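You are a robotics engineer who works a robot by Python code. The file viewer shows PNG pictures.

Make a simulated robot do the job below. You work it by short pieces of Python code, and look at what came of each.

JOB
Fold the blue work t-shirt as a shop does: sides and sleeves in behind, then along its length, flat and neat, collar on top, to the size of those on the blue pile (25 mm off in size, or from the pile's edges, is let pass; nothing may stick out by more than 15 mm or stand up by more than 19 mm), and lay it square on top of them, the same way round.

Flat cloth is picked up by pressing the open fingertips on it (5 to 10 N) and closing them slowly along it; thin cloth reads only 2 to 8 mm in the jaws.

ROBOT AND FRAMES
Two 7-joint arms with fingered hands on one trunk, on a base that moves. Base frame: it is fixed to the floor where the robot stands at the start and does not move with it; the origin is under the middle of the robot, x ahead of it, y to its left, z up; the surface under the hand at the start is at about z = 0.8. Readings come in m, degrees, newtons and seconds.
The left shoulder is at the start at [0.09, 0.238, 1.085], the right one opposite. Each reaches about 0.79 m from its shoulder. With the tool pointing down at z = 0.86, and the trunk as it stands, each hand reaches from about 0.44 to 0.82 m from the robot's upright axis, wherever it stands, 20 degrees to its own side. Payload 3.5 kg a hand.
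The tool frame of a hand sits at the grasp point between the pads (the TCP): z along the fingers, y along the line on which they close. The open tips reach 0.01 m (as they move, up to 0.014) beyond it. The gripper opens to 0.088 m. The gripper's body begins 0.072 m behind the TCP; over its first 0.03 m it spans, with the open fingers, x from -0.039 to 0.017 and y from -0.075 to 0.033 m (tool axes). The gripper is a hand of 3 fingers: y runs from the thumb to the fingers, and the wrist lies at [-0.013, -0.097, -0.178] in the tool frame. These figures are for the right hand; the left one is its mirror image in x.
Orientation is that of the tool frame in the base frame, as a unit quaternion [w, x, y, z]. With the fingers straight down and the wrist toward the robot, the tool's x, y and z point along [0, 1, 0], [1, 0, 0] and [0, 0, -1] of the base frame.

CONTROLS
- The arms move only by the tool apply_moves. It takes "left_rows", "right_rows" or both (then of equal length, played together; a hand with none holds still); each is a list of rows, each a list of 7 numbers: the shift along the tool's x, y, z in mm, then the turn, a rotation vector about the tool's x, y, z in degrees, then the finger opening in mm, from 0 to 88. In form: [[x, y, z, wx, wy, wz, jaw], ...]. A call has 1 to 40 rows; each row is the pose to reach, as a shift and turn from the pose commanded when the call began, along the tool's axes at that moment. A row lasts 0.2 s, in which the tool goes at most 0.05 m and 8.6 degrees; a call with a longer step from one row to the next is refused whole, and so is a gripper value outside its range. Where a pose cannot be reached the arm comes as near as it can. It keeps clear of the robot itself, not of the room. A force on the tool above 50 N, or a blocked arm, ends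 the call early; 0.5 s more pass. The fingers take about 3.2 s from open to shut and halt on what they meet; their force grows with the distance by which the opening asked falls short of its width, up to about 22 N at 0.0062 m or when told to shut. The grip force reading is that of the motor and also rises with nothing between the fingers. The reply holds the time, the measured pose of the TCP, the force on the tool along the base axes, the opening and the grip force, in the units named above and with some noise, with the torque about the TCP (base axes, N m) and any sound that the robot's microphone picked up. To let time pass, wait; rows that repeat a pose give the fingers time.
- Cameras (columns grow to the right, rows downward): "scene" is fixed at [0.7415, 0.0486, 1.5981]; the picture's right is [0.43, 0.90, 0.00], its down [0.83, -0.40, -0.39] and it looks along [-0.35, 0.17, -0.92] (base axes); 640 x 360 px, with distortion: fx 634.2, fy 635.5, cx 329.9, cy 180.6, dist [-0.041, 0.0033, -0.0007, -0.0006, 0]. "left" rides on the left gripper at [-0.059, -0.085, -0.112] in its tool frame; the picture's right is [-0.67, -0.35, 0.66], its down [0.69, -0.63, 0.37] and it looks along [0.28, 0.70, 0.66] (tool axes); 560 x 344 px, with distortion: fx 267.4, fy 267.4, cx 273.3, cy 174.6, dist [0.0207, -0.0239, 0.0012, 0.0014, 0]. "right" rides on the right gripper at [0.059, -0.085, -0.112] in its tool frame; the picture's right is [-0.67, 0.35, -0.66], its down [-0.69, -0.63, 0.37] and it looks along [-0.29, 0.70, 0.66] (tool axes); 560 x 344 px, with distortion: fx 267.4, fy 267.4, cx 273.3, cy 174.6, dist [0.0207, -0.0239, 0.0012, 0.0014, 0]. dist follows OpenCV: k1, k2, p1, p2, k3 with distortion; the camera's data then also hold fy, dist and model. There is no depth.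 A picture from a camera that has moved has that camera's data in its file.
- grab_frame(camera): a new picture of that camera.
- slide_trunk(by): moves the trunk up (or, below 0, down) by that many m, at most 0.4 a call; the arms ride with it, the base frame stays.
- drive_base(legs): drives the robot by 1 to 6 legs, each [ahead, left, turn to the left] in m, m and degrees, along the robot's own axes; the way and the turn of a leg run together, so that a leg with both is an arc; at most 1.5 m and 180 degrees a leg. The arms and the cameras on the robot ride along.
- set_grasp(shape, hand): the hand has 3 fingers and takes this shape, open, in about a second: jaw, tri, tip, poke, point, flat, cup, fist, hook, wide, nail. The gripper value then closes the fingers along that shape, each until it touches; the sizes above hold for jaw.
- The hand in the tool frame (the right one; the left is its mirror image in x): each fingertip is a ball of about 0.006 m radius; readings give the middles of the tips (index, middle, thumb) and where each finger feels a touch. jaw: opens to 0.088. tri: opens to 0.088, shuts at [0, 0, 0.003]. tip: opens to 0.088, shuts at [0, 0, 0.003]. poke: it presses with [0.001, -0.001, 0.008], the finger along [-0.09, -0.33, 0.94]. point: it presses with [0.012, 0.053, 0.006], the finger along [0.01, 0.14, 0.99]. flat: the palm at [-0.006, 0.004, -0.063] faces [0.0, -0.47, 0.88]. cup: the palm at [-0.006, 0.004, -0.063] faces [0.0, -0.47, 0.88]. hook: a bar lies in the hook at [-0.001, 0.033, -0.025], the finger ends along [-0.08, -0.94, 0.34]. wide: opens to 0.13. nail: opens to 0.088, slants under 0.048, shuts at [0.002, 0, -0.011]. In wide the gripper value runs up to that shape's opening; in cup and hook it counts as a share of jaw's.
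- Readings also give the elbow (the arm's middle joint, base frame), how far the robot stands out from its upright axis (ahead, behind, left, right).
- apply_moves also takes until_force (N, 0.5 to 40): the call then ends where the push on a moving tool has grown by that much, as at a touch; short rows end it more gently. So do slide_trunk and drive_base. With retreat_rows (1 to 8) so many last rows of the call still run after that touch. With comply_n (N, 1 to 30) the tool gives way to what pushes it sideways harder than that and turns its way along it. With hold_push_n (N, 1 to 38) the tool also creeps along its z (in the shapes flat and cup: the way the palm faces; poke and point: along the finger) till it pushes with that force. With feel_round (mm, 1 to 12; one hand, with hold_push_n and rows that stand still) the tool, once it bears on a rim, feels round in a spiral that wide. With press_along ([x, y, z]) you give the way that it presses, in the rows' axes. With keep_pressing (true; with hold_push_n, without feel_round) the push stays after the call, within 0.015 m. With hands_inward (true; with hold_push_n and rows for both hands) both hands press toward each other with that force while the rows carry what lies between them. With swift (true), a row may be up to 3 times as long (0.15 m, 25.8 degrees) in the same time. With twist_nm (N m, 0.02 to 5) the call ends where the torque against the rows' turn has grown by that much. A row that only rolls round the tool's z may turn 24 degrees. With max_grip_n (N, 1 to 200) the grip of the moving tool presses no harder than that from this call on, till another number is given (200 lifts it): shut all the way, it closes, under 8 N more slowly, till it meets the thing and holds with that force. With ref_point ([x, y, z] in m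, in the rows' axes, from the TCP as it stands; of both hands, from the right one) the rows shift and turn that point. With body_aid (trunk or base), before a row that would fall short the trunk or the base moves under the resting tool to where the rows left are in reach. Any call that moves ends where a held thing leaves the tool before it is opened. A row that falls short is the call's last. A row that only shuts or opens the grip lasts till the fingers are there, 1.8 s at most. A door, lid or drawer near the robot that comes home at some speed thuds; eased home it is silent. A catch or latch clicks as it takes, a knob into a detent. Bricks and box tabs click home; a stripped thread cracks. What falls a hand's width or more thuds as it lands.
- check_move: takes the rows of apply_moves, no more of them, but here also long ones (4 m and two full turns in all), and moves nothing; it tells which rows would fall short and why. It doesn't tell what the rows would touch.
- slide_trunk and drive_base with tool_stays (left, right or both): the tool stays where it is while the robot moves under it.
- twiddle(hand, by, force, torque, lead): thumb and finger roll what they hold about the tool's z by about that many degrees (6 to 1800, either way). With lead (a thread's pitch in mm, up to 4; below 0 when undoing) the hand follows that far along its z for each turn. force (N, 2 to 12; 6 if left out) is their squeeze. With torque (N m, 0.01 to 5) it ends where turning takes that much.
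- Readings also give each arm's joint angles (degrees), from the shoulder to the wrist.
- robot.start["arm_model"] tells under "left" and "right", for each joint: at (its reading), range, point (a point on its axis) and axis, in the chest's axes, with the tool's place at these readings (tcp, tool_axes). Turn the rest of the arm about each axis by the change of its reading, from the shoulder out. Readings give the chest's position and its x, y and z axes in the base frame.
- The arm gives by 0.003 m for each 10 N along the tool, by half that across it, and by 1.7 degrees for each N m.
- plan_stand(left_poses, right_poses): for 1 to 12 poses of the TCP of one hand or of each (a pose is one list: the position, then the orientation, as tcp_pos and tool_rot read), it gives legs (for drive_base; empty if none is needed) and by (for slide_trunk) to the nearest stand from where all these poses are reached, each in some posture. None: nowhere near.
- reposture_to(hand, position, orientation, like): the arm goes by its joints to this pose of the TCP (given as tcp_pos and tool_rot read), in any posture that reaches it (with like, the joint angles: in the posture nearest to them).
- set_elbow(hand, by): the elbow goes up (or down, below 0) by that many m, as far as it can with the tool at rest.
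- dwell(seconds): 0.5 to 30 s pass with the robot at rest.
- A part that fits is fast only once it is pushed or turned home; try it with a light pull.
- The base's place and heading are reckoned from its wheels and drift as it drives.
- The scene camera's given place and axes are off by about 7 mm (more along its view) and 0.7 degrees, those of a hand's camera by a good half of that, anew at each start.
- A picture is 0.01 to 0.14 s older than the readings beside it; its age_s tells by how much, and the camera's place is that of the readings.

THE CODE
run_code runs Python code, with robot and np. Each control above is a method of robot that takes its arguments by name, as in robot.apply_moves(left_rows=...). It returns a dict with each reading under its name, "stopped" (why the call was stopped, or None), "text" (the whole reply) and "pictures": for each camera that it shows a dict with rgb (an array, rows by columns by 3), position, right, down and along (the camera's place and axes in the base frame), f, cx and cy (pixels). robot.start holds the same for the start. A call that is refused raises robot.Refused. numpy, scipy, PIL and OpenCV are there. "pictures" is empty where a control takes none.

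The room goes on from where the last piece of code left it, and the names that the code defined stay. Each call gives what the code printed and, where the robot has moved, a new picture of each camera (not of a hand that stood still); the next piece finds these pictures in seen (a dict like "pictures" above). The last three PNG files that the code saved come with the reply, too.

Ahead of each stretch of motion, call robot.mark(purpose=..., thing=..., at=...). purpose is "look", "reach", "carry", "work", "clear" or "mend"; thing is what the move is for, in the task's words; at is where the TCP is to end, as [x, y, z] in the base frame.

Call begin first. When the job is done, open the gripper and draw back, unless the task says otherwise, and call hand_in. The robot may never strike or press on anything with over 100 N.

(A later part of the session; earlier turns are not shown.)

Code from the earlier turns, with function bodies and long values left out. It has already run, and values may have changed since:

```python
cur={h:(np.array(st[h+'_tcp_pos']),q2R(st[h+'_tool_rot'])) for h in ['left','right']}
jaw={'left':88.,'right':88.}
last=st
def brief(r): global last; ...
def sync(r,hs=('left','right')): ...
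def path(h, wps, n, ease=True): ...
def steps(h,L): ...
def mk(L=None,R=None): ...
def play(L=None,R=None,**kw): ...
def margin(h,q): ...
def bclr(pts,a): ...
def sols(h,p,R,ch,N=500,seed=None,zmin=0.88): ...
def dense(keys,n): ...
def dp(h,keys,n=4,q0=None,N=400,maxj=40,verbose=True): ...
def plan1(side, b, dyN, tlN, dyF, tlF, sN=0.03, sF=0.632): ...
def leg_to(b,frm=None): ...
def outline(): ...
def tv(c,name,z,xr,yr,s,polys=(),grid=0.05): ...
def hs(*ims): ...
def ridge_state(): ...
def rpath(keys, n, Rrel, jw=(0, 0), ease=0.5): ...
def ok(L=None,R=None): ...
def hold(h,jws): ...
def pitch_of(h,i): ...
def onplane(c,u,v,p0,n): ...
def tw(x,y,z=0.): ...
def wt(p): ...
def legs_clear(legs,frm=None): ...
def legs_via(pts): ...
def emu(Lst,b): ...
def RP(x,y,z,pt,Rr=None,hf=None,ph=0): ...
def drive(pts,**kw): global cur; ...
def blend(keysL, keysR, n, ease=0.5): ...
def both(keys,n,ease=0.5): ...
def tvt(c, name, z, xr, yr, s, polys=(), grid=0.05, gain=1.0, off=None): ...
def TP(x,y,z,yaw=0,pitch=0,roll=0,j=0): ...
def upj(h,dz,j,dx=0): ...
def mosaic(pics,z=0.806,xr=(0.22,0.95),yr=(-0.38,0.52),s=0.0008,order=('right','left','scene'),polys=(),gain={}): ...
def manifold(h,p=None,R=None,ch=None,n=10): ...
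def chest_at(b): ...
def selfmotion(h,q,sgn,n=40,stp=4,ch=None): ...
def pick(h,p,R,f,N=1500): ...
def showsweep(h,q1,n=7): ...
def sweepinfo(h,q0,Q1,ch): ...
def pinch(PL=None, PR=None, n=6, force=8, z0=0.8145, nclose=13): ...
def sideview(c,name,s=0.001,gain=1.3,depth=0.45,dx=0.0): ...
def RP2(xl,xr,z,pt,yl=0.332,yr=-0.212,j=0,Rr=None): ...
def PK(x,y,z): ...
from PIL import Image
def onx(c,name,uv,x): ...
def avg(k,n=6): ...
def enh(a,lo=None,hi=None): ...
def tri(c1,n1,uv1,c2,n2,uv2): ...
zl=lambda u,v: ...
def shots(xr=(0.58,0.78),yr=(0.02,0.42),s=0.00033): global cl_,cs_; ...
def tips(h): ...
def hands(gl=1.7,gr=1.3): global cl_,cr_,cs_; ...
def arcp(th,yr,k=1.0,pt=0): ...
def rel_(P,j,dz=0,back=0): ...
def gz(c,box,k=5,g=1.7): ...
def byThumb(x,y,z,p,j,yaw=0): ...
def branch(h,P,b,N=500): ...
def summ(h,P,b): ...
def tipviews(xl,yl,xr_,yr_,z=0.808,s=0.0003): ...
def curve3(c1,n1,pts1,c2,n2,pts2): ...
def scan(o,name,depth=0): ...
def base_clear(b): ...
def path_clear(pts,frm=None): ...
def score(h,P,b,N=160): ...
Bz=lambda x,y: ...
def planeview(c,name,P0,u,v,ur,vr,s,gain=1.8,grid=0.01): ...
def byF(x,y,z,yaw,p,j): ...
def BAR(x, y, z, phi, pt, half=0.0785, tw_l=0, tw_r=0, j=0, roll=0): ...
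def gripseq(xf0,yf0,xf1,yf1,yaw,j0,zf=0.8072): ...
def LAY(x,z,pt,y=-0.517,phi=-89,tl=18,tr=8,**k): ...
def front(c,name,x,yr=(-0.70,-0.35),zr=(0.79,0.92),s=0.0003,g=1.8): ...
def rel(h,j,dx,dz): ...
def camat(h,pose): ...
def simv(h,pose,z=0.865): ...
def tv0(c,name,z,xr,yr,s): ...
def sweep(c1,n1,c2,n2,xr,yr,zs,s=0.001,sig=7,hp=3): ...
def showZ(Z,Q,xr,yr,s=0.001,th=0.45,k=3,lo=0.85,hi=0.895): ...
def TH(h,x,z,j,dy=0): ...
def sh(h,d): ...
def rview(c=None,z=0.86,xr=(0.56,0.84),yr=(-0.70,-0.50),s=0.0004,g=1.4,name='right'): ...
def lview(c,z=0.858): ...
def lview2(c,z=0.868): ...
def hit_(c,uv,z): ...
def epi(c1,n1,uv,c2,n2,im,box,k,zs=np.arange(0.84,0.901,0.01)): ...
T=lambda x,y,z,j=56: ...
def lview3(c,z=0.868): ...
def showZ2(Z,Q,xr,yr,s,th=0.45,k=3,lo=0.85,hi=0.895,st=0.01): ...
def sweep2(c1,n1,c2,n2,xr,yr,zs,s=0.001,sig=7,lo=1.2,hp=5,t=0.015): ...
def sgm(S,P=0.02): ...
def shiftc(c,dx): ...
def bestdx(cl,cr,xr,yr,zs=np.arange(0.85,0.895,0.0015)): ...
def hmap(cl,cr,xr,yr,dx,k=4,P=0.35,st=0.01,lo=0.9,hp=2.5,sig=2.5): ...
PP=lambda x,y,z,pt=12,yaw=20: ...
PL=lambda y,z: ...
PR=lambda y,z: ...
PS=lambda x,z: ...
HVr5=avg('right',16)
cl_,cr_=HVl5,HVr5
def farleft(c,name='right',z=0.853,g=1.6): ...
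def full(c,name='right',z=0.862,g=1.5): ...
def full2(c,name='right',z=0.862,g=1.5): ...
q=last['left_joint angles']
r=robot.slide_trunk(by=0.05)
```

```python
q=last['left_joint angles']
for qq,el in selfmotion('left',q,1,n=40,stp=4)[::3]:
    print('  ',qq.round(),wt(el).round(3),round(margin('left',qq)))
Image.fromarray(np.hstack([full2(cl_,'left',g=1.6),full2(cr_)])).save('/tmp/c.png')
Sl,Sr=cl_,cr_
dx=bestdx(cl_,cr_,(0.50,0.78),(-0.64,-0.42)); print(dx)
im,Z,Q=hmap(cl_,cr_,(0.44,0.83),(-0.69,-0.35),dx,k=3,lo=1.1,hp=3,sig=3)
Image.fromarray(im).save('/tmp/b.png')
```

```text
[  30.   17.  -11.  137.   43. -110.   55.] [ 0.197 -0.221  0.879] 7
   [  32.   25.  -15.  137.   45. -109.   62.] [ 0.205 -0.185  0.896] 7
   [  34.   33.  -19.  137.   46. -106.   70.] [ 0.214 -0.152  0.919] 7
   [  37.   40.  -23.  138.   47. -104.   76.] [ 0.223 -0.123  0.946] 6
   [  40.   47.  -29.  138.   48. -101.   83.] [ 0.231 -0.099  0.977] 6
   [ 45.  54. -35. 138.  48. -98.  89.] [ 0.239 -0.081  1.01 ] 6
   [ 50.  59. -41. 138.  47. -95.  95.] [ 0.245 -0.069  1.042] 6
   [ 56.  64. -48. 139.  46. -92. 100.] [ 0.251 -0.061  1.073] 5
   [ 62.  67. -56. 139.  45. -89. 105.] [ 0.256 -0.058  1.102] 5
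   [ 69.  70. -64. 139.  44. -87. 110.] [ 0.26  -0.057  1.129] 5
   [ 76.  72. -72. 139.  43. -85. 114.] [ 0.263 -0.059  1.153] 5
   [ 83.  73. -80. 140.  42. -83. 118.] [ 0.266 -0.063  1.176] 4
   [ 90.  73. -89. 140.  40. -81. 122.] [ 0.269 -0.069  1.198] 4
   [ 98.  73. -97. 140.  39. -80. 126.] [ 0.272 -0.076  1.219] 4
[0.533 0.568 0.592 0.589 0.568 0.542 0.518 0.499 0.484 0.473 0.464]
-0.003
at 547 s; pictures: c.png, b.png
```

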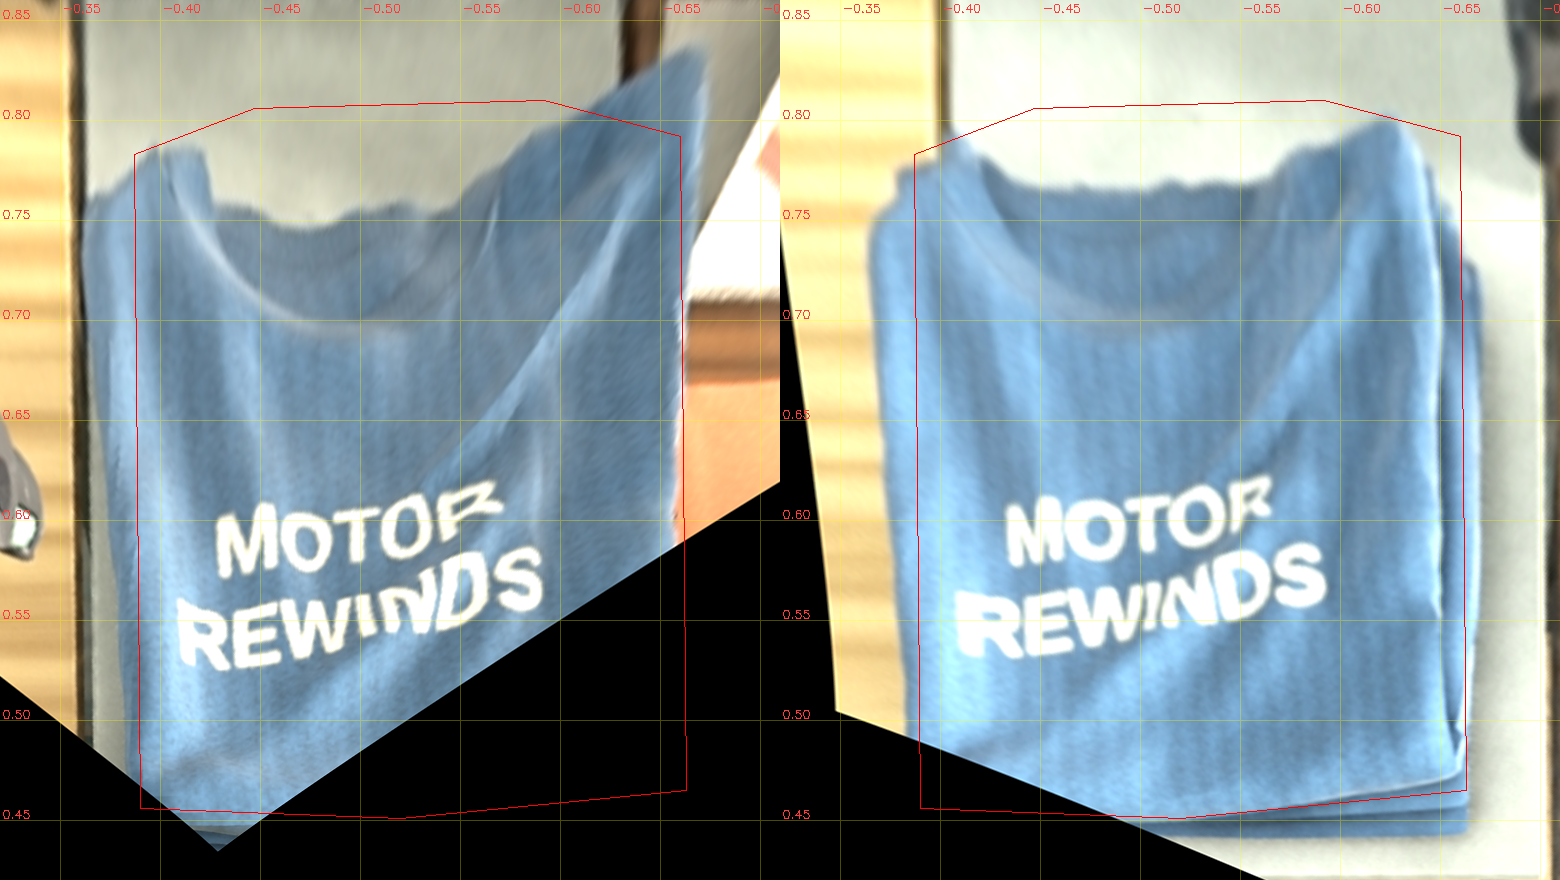

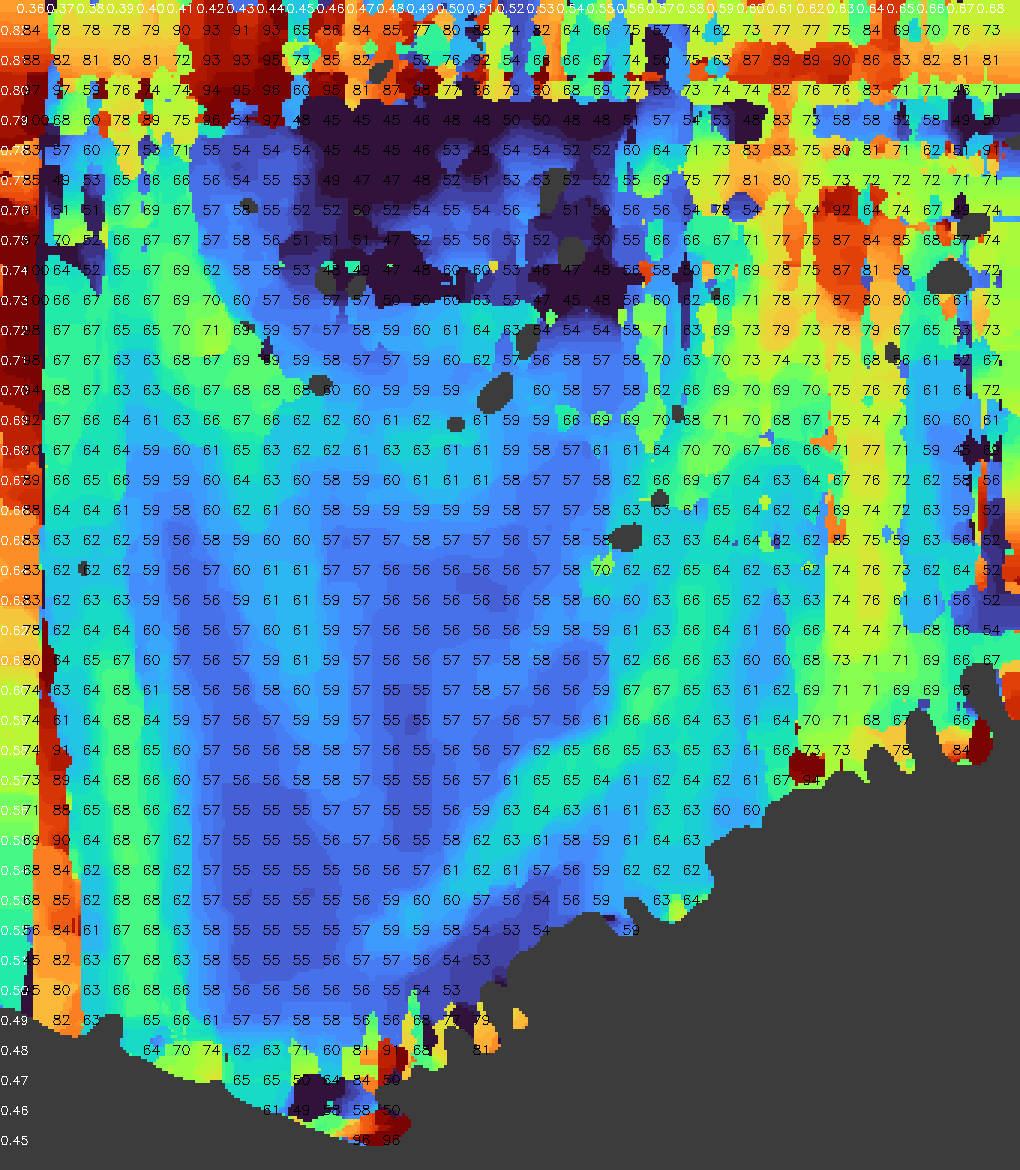

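```python
robot.mark(purpose='mend',thing='left forearm clear of the table',at=[float(v) for v in cur['left'][0]])
r=robot.set_elbow(hand='left',by=0.20)
brief(r); sync(r,['left'])
jaw['left']=43
P0=TP(0.722,-0.388,0.863,-8,6,0,14); P1=TP(0.752,-0.410,0.863,-8,6,0,14)
L=path('left',[TP(0.66,-0.385,0.945,-8,12,0,22),TP(0.72,-0.388,0.89,-8,6,0,14),P0],14)
print(robot.check_move(**mk(L+[P1],None))['text'])
```

```text
t 548.3 stopped None
left [0.5045, -0.3512, 0.994] F [-1.9, 0.3, 2.2] w 0.0432 g 0.1 J [55.7, 64.0, -48.0, 139.0, 46.2, -91.6, 100.2] elb [0.253, -0.044, 1.073]
right [0.5047, -0.6844, 1.1004] F [0.6, -1.0, 0.1] w 0.0799 g 0.0 J [83.1, 79.0, -46.0, 124.7, 108.7, -93.6, 77.2] elb [0.303, -0.988, 1.203]
  | robot x, y, heading: [0.0277, -0.5289, 3.6]
  | chest position: [0.0435, -0.5244, 1.1428]
  | stops so far: 3
every row is in reach
left fingertips at the last pose, as now bent (base frame): [[0.802, -0.372, 0.861], [0.803, -0.358, 0.862], [0.745, -0.363, 0.856]]
at 548 s; pictures: scene
```

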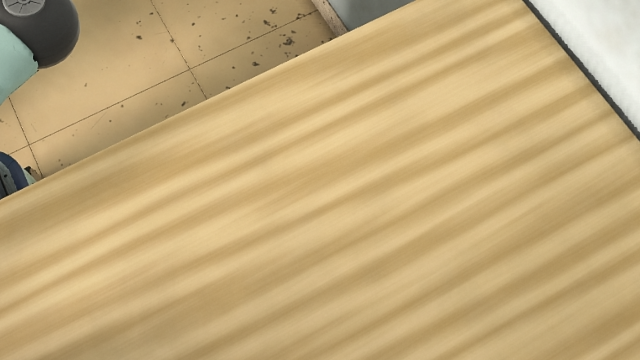

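```python
P0=TP(0.714,-0.402,0.863,-8,4,0,12)
L=path('left',[TP(0.63,-0.392,0.96,-9,13,0,22),TP(0.71,-0.402,0.895,-8,4,0,12),P0],15)
print(ok(L),steps('left',L))
robot.mark(purpose='mend',thing='blue work t-shirt',at=[float(v) for v in P0[0]])
r=play(L)
hands()
print(tips('left'))
Image.fromarray(np.hstack([full2(Sr),full2(cr_)])).save('/tmp/c.png')
```

```text
OK (np.float64(0.024196257518865418), np.float64(2.1288789190032102))
t 552.5 stopped None
left [0.7355, -0.3594, 0.8626] F [1.0, -2.9, 2.9] w 0.0099 g 0.0 J [75.1, 28.9, -55.9, 52.4, 62.8, -60.2, 50.7] elb [0.366, -0.213, 1.059]
right [0.5049, -0.685, 1.1001] F [0.5, -0.9, 0.2] w 0.0799 g 0.1 J [83.1, 79.1, -46.0, 124.9, 108.8, -93.6, 77.3] elb [0.302, -0.988, 1.204]
  | left joints allow a turn about the tool's z of: [40.0, -50.0]
  | robot x, y, heading: [0.0278, -0.5289, 3.6]
  | chest position: [0.0446, -0.525, 1.1426]
  | stops so far: 3
[array([[ 0.72510412, -0.40830677,  0.86092321]]), array([[ 0.72729303, -0.39508271,  0.86054512]]), array([[ 0.70149309, -0.40074718,  0.85911442]])]
at 552 s; pictures: scene, left, a.png, c.png
```

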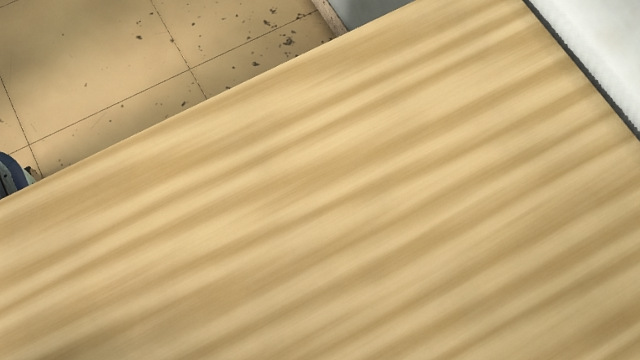

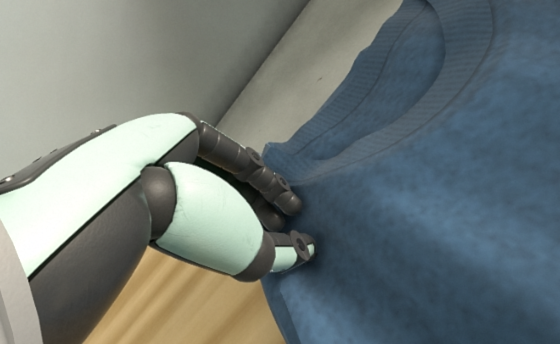

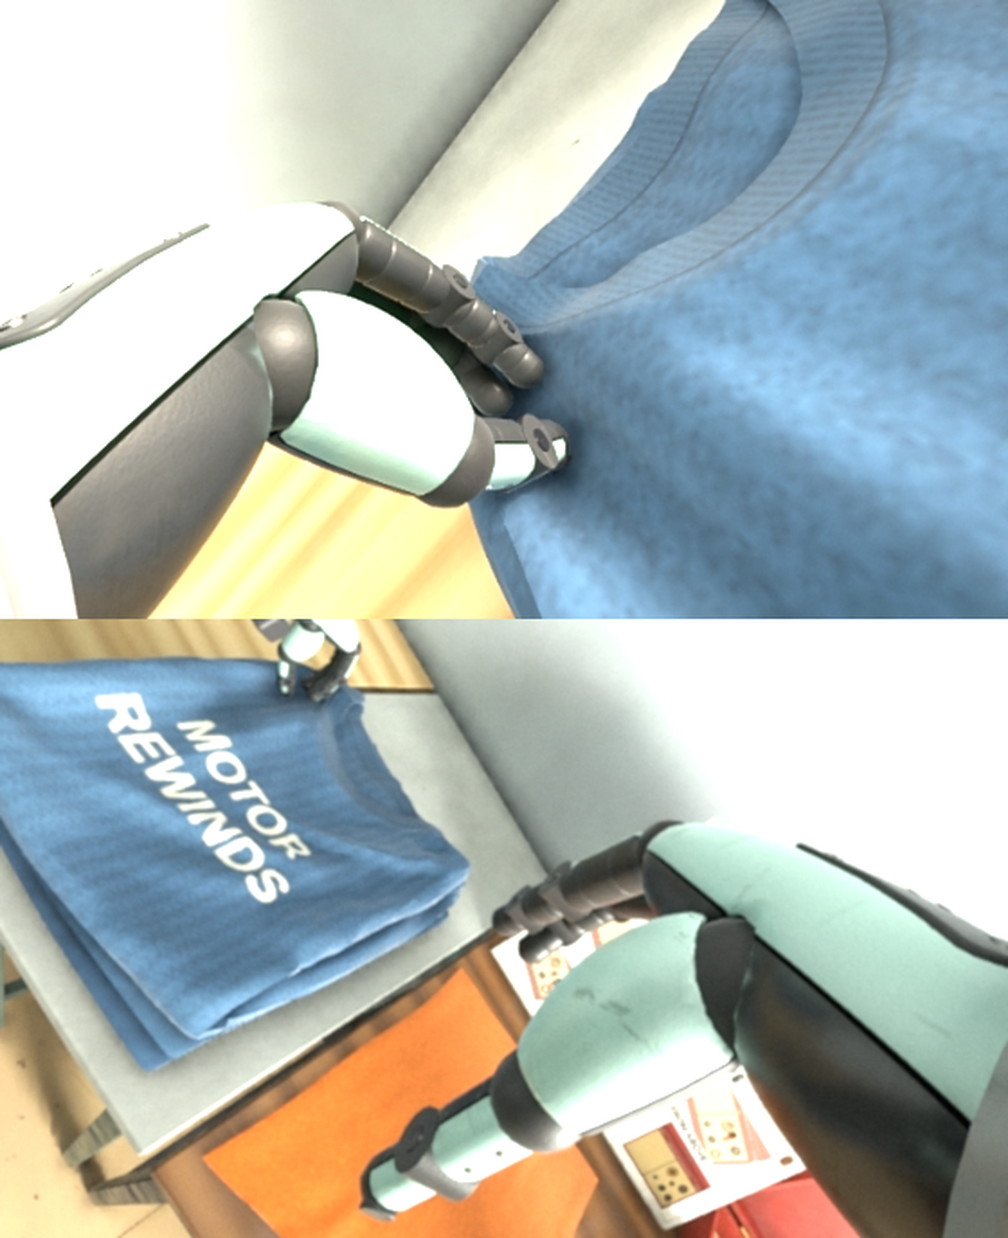

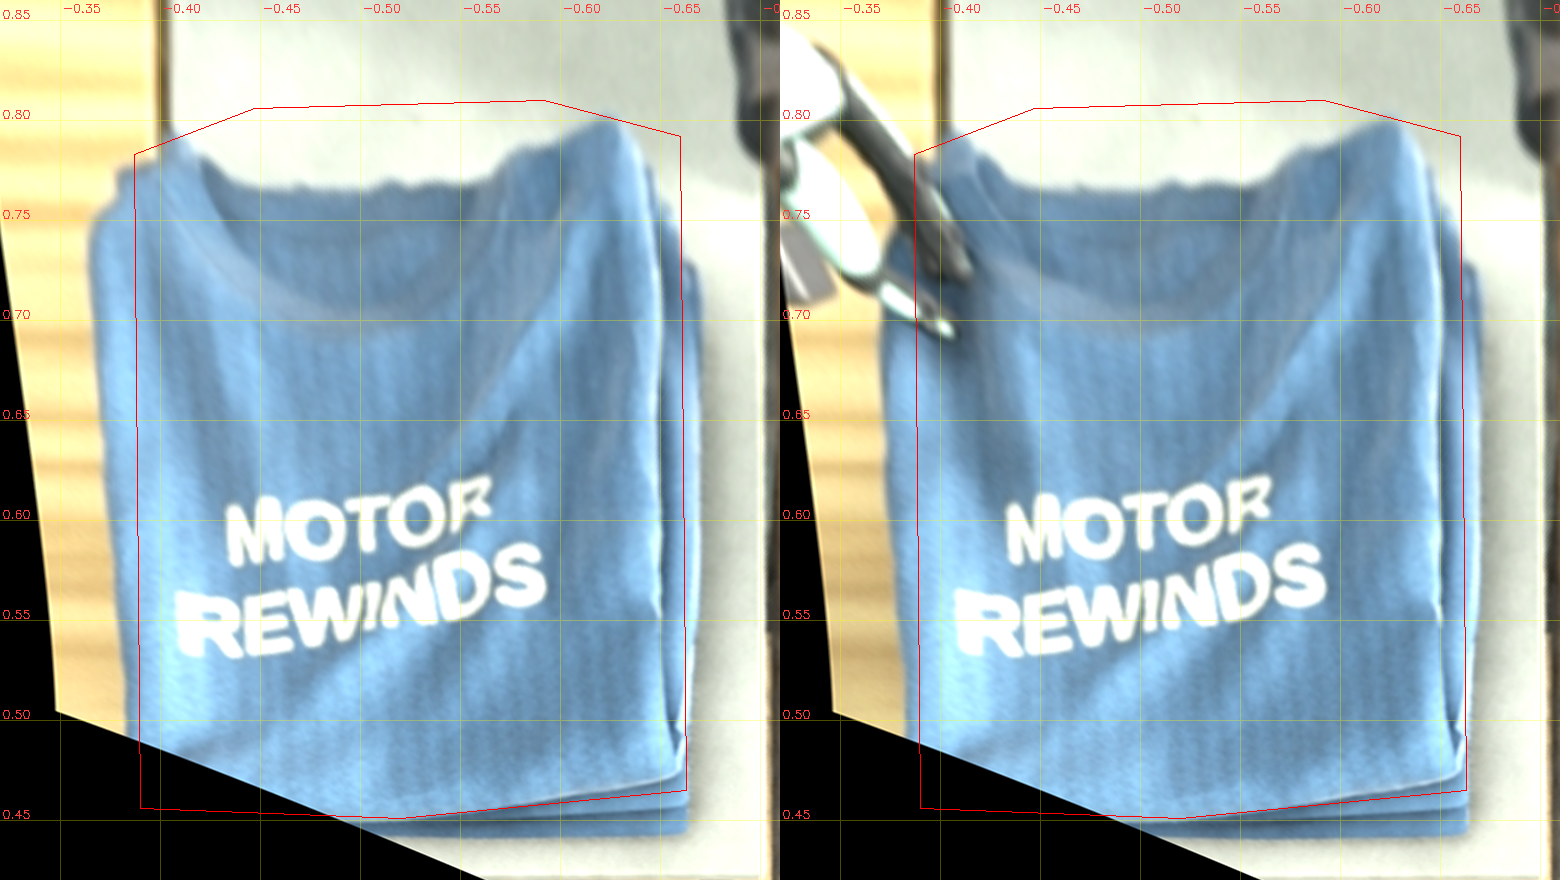

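```python
P1=TP(0.744,-0.422,0.862,-8,4,0,12)
L=path('left',[TP(0.720,-0.405,0.862,-8,4,0,12),P1],8)
print(ok(L),steps('left',L))
robot.mark(purpose='mend',thing='blue work t-shirt',at=[float(v) for v in P1[0]])
r=play(L)
hands()
Image.fromarray(np.hstack([full2(HVr5),full2(cr_)])).save('/tmp/c.png')
```

```text
OK (np.float64(0.005589167482789925), np.float64(7.952357272683297e-16))
t 554.6 stopped None
left [0.7682, -0.3778, 0.8611] F [-0.5, -0.5, 1.7] w 0.0116 g 0.2 J [83.0, 15.8, -53.9, 24.1, 67.1, -51.0, 33.5] elb [0.381, -0.291, 1.08]
right [0.5048, -0.6851, 1.1002] F [0.7, -0.5, 0.1] w 0.0799 g 0.0 J [83.1, 79.1, -46.0, 124.9, 108.8, -93.6, 77.3] elb [0.302, -0.988, 1.204]
  | left joints allow a turn about the tool's z of: [0.0, -20.0]
  | robot x, y, heading: [0.0277, -0.5289, 3.6]
  | chest position: [0.0446, -0.5251, 1.1426]
  | stops so far: 3
at 555 s; pictures: scene, left, a.png, c.png
```

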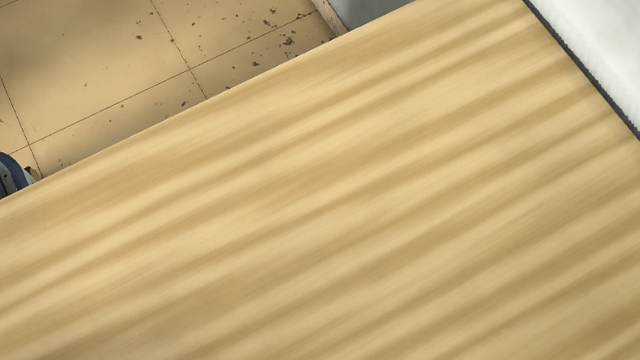

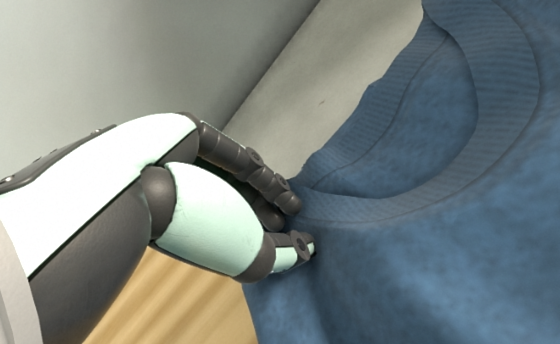

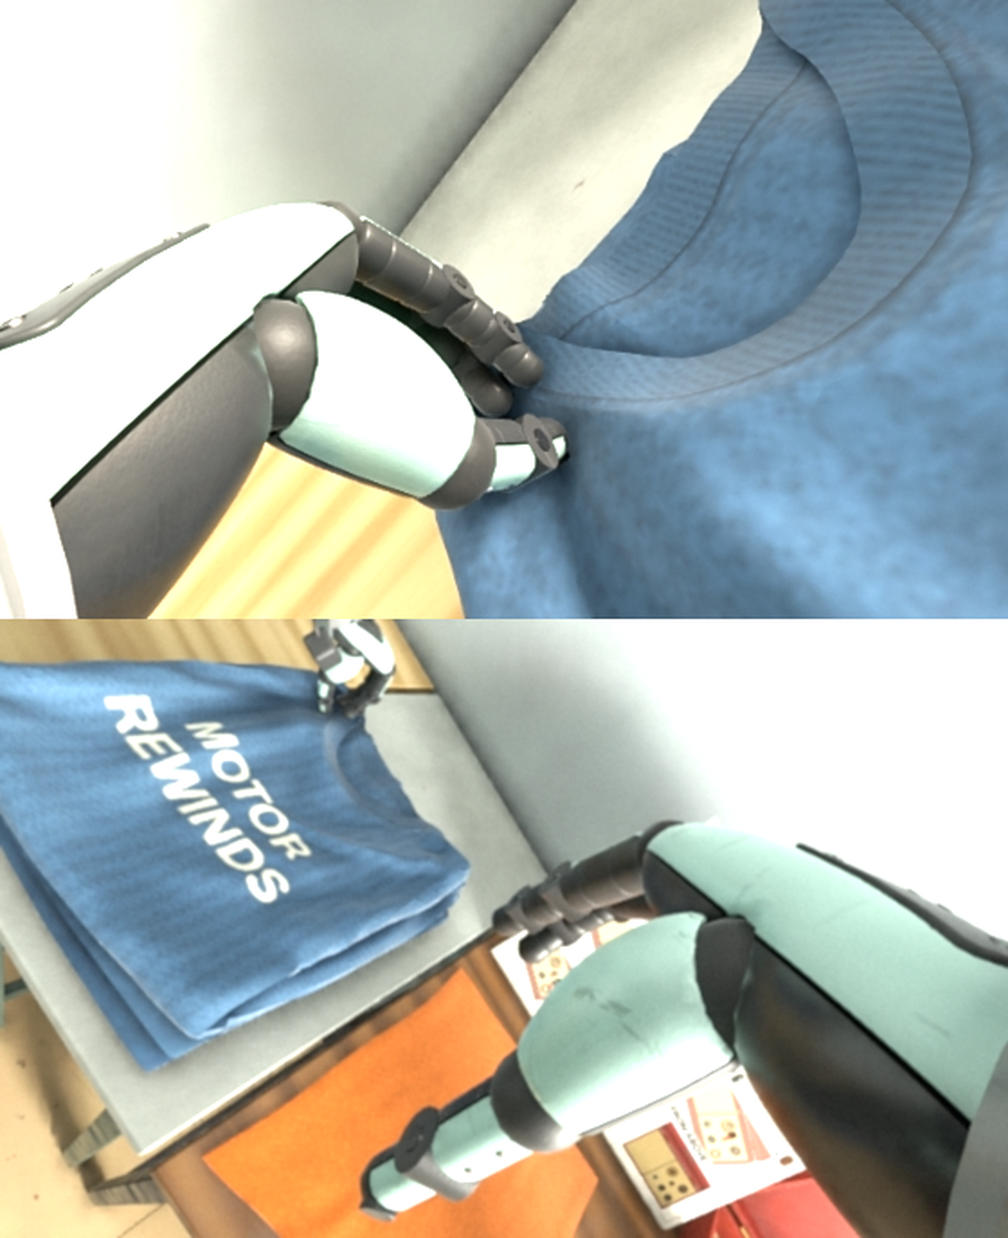

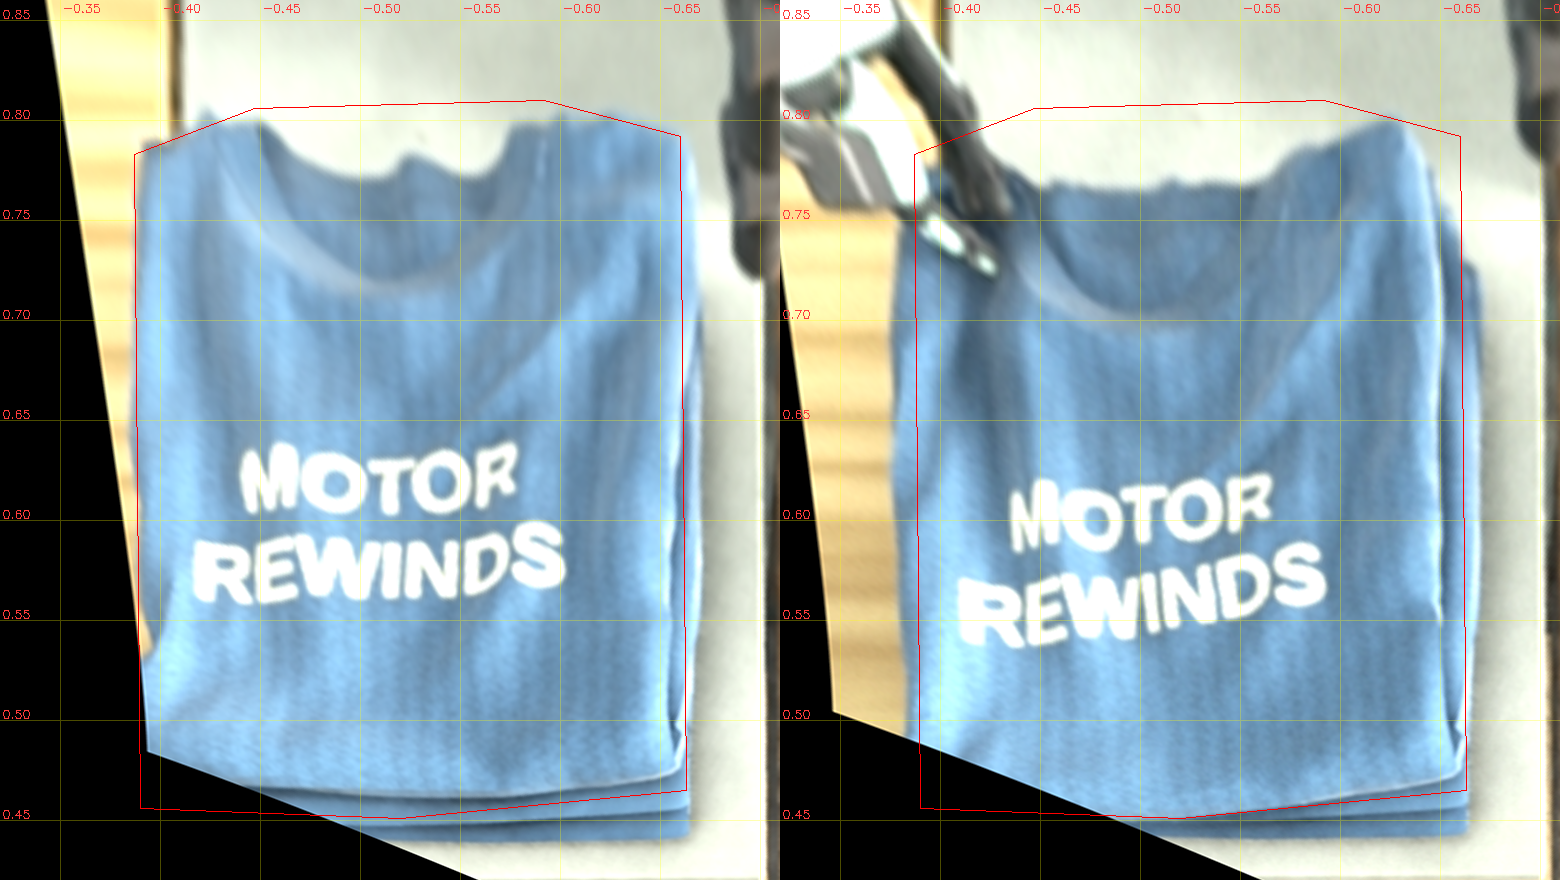

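```python
PQ=lambda x,y,z: TP(x,y,z,-8,6,0,12)
L=path('left',[PQ(0.741,-0.421,0.880),PQ(0.716,-0.413,0.888),PQ(0.700,-0.409,0.874),PQ(0.700,-0.409,0.8585)],10)
L+=[L[-1]]*2
print(ok(L),steps('left',L))
robot.mark(purpose='mend',thing='blue work t-shirt',at=[float(v) for v in L[-1][0]])
r=play(L)
hands(); G1=cr_
print(tips('left'))
Image.fromarray(np.hstack([full2(HVr5),full2(cr_)])).save('/tmp/c.png')
```

```text
OK (np.float64(0.013295856288477282), np.float64(0.7194592854607792))
t 557.3 stopped None
left [0.7213, -0.3675, 0.859] F [-1.4, -1.5, 5.7] w 0.0105 g 0.1 J [73.2, 31.4, -58.4, 60.2, 58.8, -60.4, 58.1] elb [0.359, -0.198, 1.054]
right [0.5046, -0.685, 1.1003] F [1.4, -0.3, -0.4] w 0.0799 g 0.1 J [82.9, 79.0, -46.1, 124.8, 108.5, -93.5, 77.2] elb [0.302, -0.988, 1.204]
  | left joints allow a turn about the tool's z of: [50.0, -60.0]
  | robot x, y, heading: [0.0277, -0.5289, 3.6]
  | chest position: [0.0436, -0.525, 1.1436]
  | stops so far: 3
[array([[ 0.71169724, -0.41539013,  0.8555878 ]]), array([[ 0.71337051, -0.4020936 ,  0.85647242]]), array([[ 0.68834896, -0.40746354,  0.85455   ]])]
at 557 s; pictures: scene, left, a.png, c.png
```

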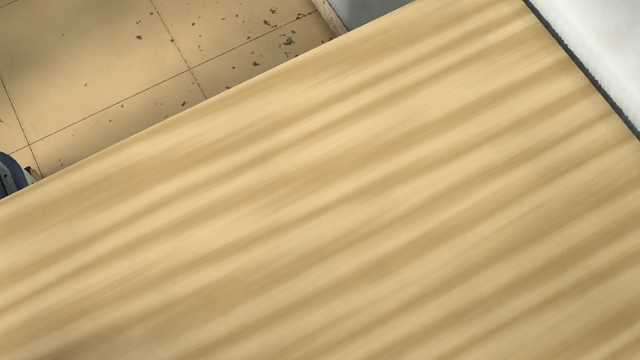

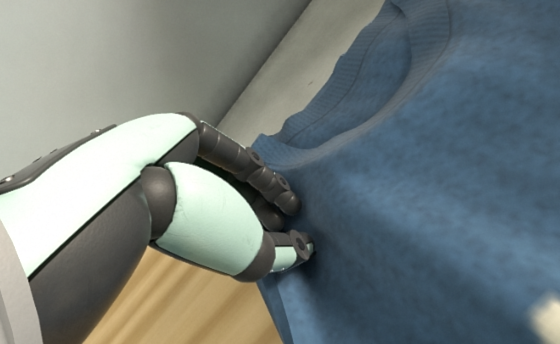

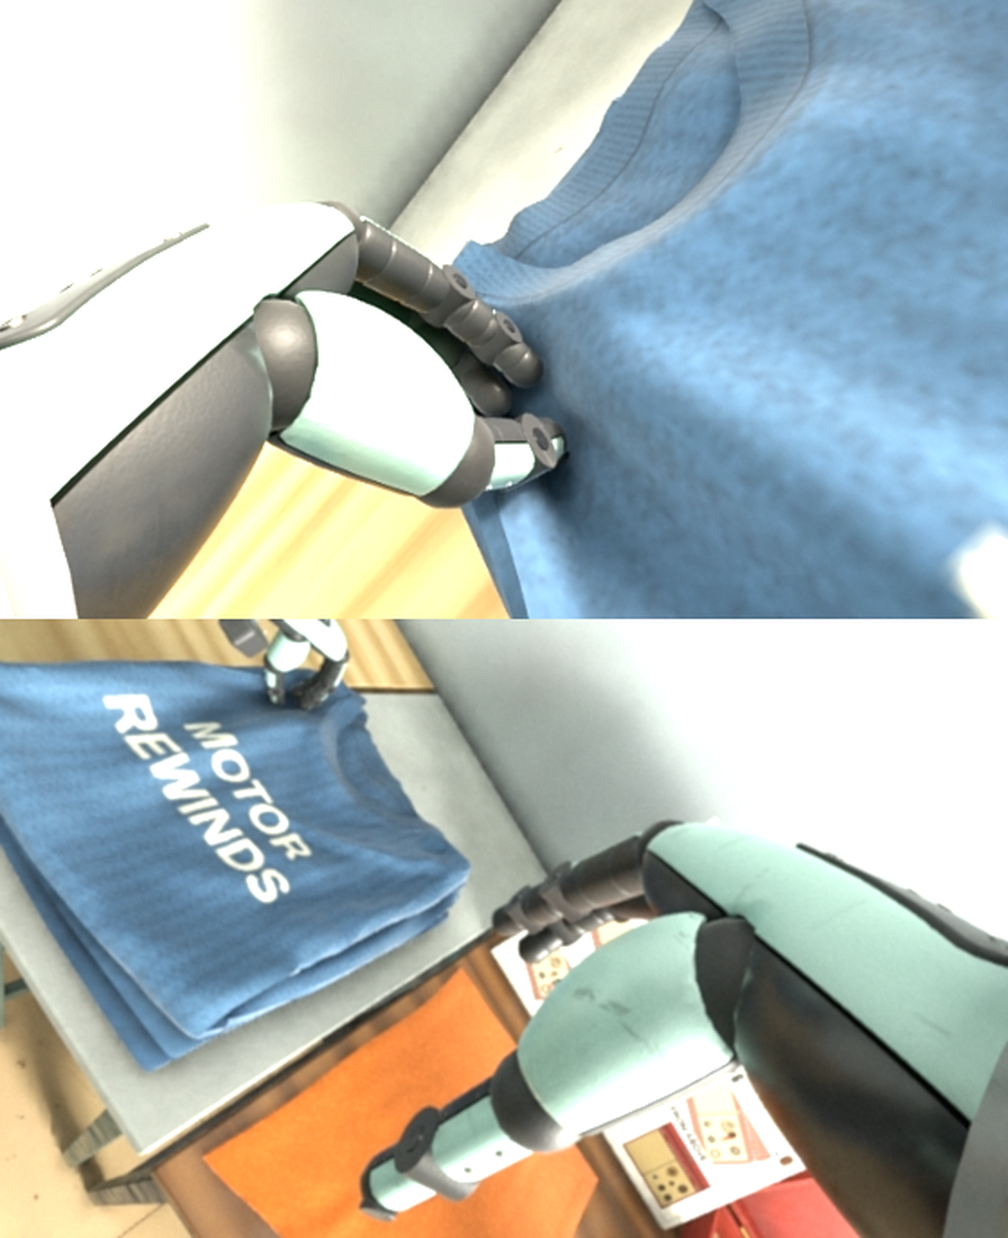

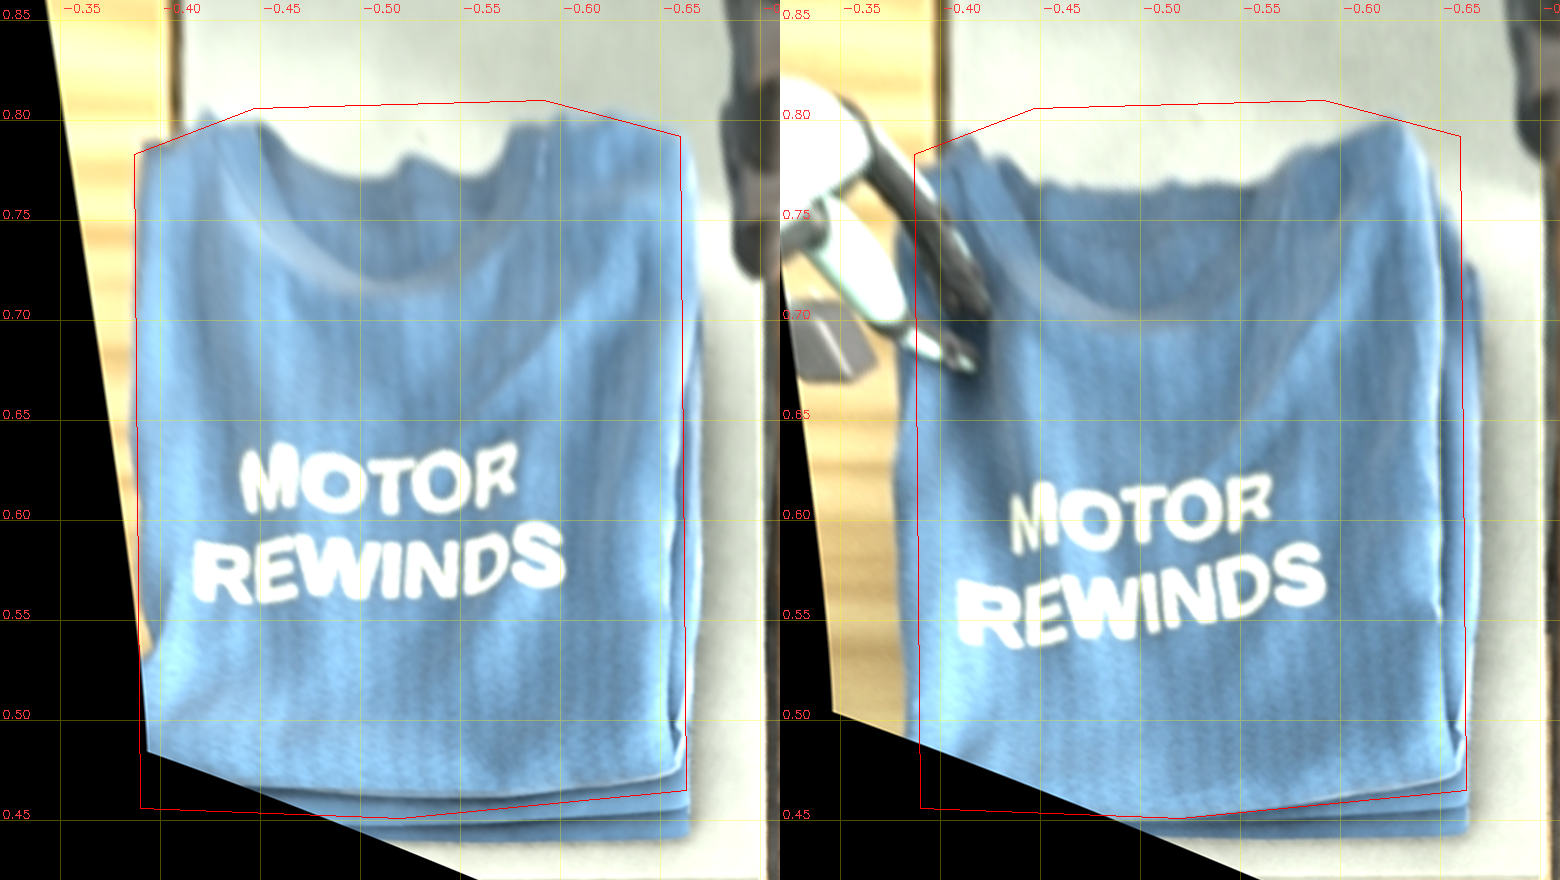

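```python
L=path('left',[PQ(0.726,-0.421,0.858)],8)
print(ok(L),steps('left',L))
robot.mark(purpose='mend',thing='blue work t-shirt',at=[float(v) for v in L[-1][0]])
r=play(L)
hands()
Image.fromarray(np.hstack([full2(G1),full2(cr_)])).save('/tmp/c.png')
```

```text
OK (np.float64(0.004419063577492067), np.float64(3.8257665398710903e-14))
t 559.2 stopped None
left [0.7485, -0.3787, 0.858] F [-3.1, 0.2, 4.7] w 0.0126 g 0.0 J [77.3, 24.2, -57.9, 45.0, 61.0, -55.1, 49.3] elb [0.372, -0.24, 1.063]
right [0.5046, -0.6854, 1.0998] F [1.2, -0.3, -0.6] w 0.0799 g 0.0 J [82.8, 79.0, -46.0, 124.9, 108.5, -93.4, 77.2] elb [0.302, -0.988, 1.204]
  | left joints allow a turn about the tool's z of: [30.0, -40.0]
  | robot x, y, heading: [0.0277, -0.5289, 3.6]
  | chest position: [0.0437, -0.5252, 1.1436]
  | stops so far: 3
at 559 s; pictures: scene, left, a.png, c.png
```

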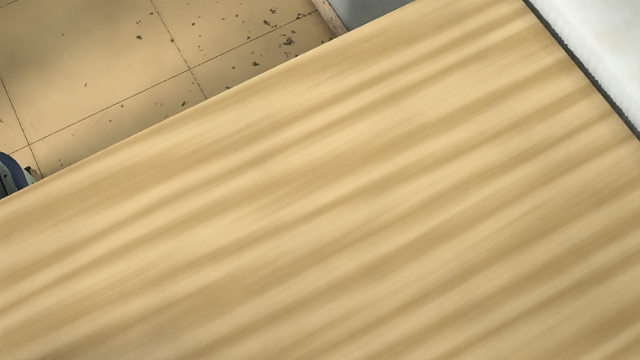

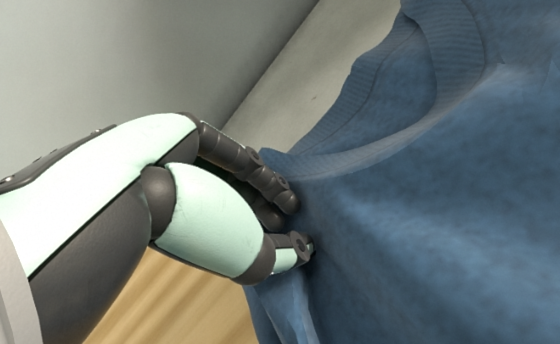

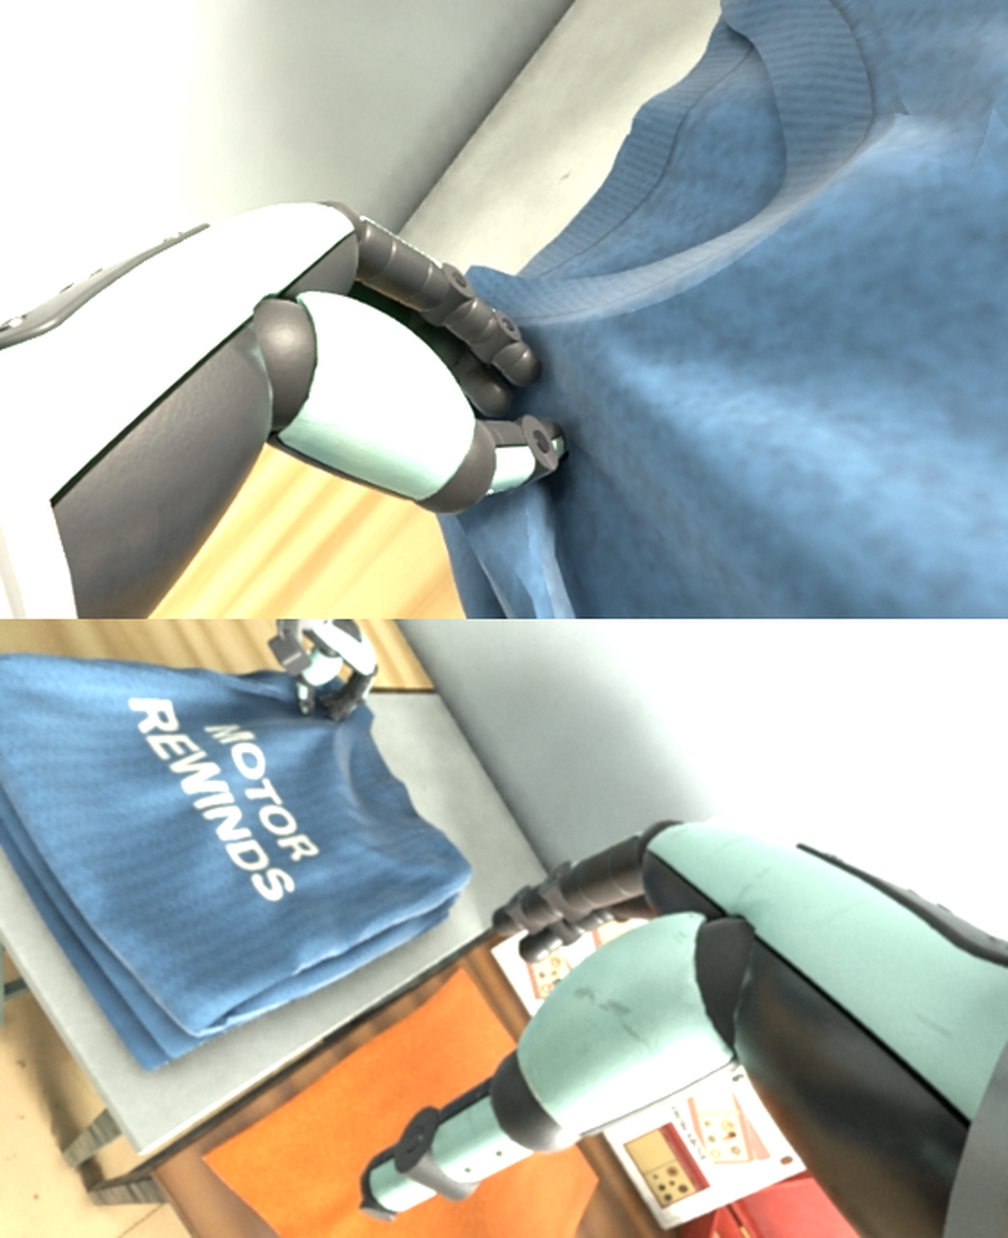

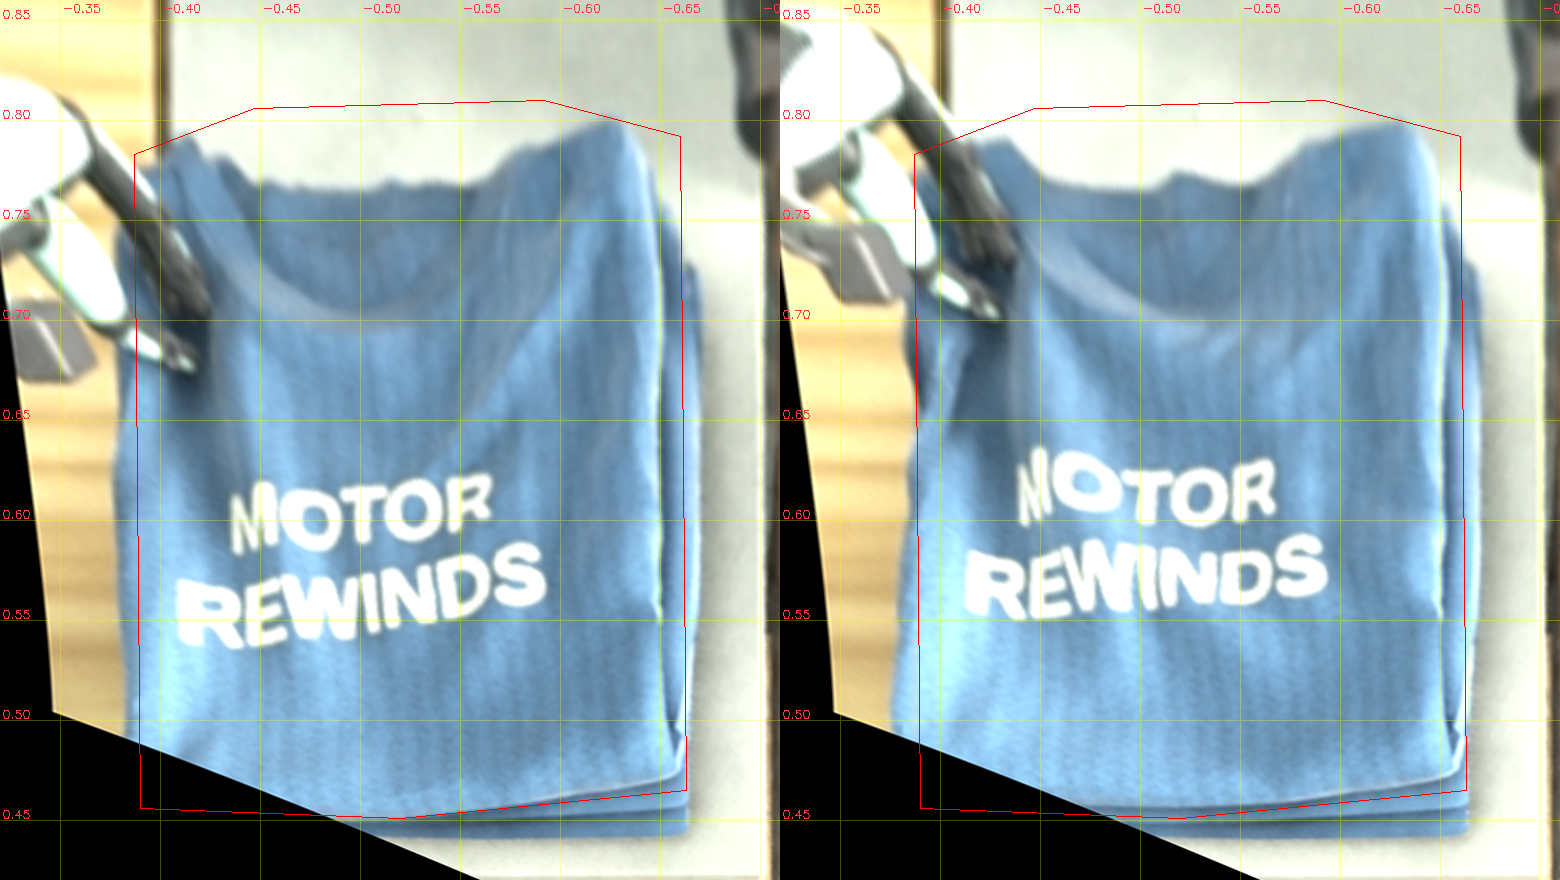

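```python
PW=lambda x,y,z: TP(x,y,z,10,12,0,12)
R=path('right',[TP(0.64,-0.66,1.0,14,8,0,30),PW(0.728,-0.622,0.915)],15)
print(ok(None,R+path('right',[PW(0.735,-0.618,0.862)],1)[-1:]+[PW(0.745,-0.642,0.862)]),steps('right',R))
print(wt(camat('right',PW(0.735,-0.618,0.862))['position']),wt(cl_['position']))
```

```text
OK (np.float64(0.027551487372965644), np.float64(1.1978258660396892))
[ 0.61897081 -0.5788934   0.9552546 ] [ 0.62268541 -0.46595117  0.9611    ]
at 559 s; pictures: scene
```

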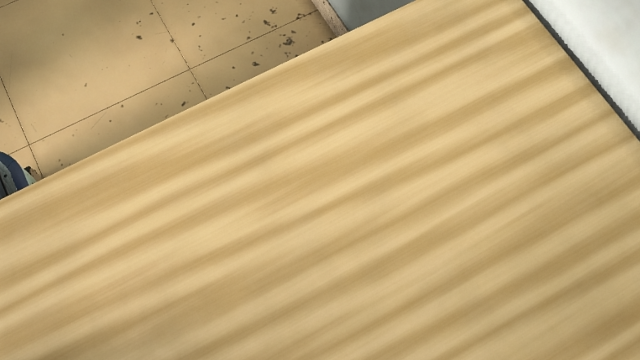

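```python
G2=cr_
R=path('right',[TP(0.64,-0.66,1.0,14,8,0,30),PW(0.724,-0.620,0.912),PW(0.730,-0.616,0.880),PW(0.730,-0.616,0.8615)],19)
R+=[R[-1]]*2
print(ok(None,R),steps('right',R))
robot.mark(purpose='mend',thing='blue work t-shirt',at=[float(v) for v in R[-1][0]])
r=play(None,R)
hands(); G3l,G3r=cl_,cr_
print(tips('right'))
```

```text
OK (np.float64(0.025113593827226707), np.float64(1.0794823468340864))
t 563.9 stopped None
left [0.7485, -0.3776, 0.8578] F [-2.3, -1.5, 5.6] w 0.0133 g 5.8 J [77.2, 24.4, -57.9, 45.4, 60.8, -55.2, 49.6] elb [0.371, -0.239, 1.063]
right [0.7632, -0.5712, 0.864] F [-1.1, -0.8, 1.5] w 0.0119 g 0.1 J [74.7, 26.2, -57.6, 51.9, 51.7, -51.2, 54.6] elb [0.401, -0.779, 1.053]
  | right joints allow a turn about the tool's z of: [50.0, -20.0]
  | robot x, y, heading: [0.0277, -0.5289, 3.6]
  | chest position: [0.0443, -0.5244, 1.1436]
  | stops so far: 3
[array([[ 0.74018227, -0.60892437,  0.86000769]]), array([[ 0.74342906, -0.6231771 ,  0.86189925]]), array([[ 0.7183368 , -0.61775191,  0.85684699]])]
at 564 s; pictures: scene, right, a.png
```

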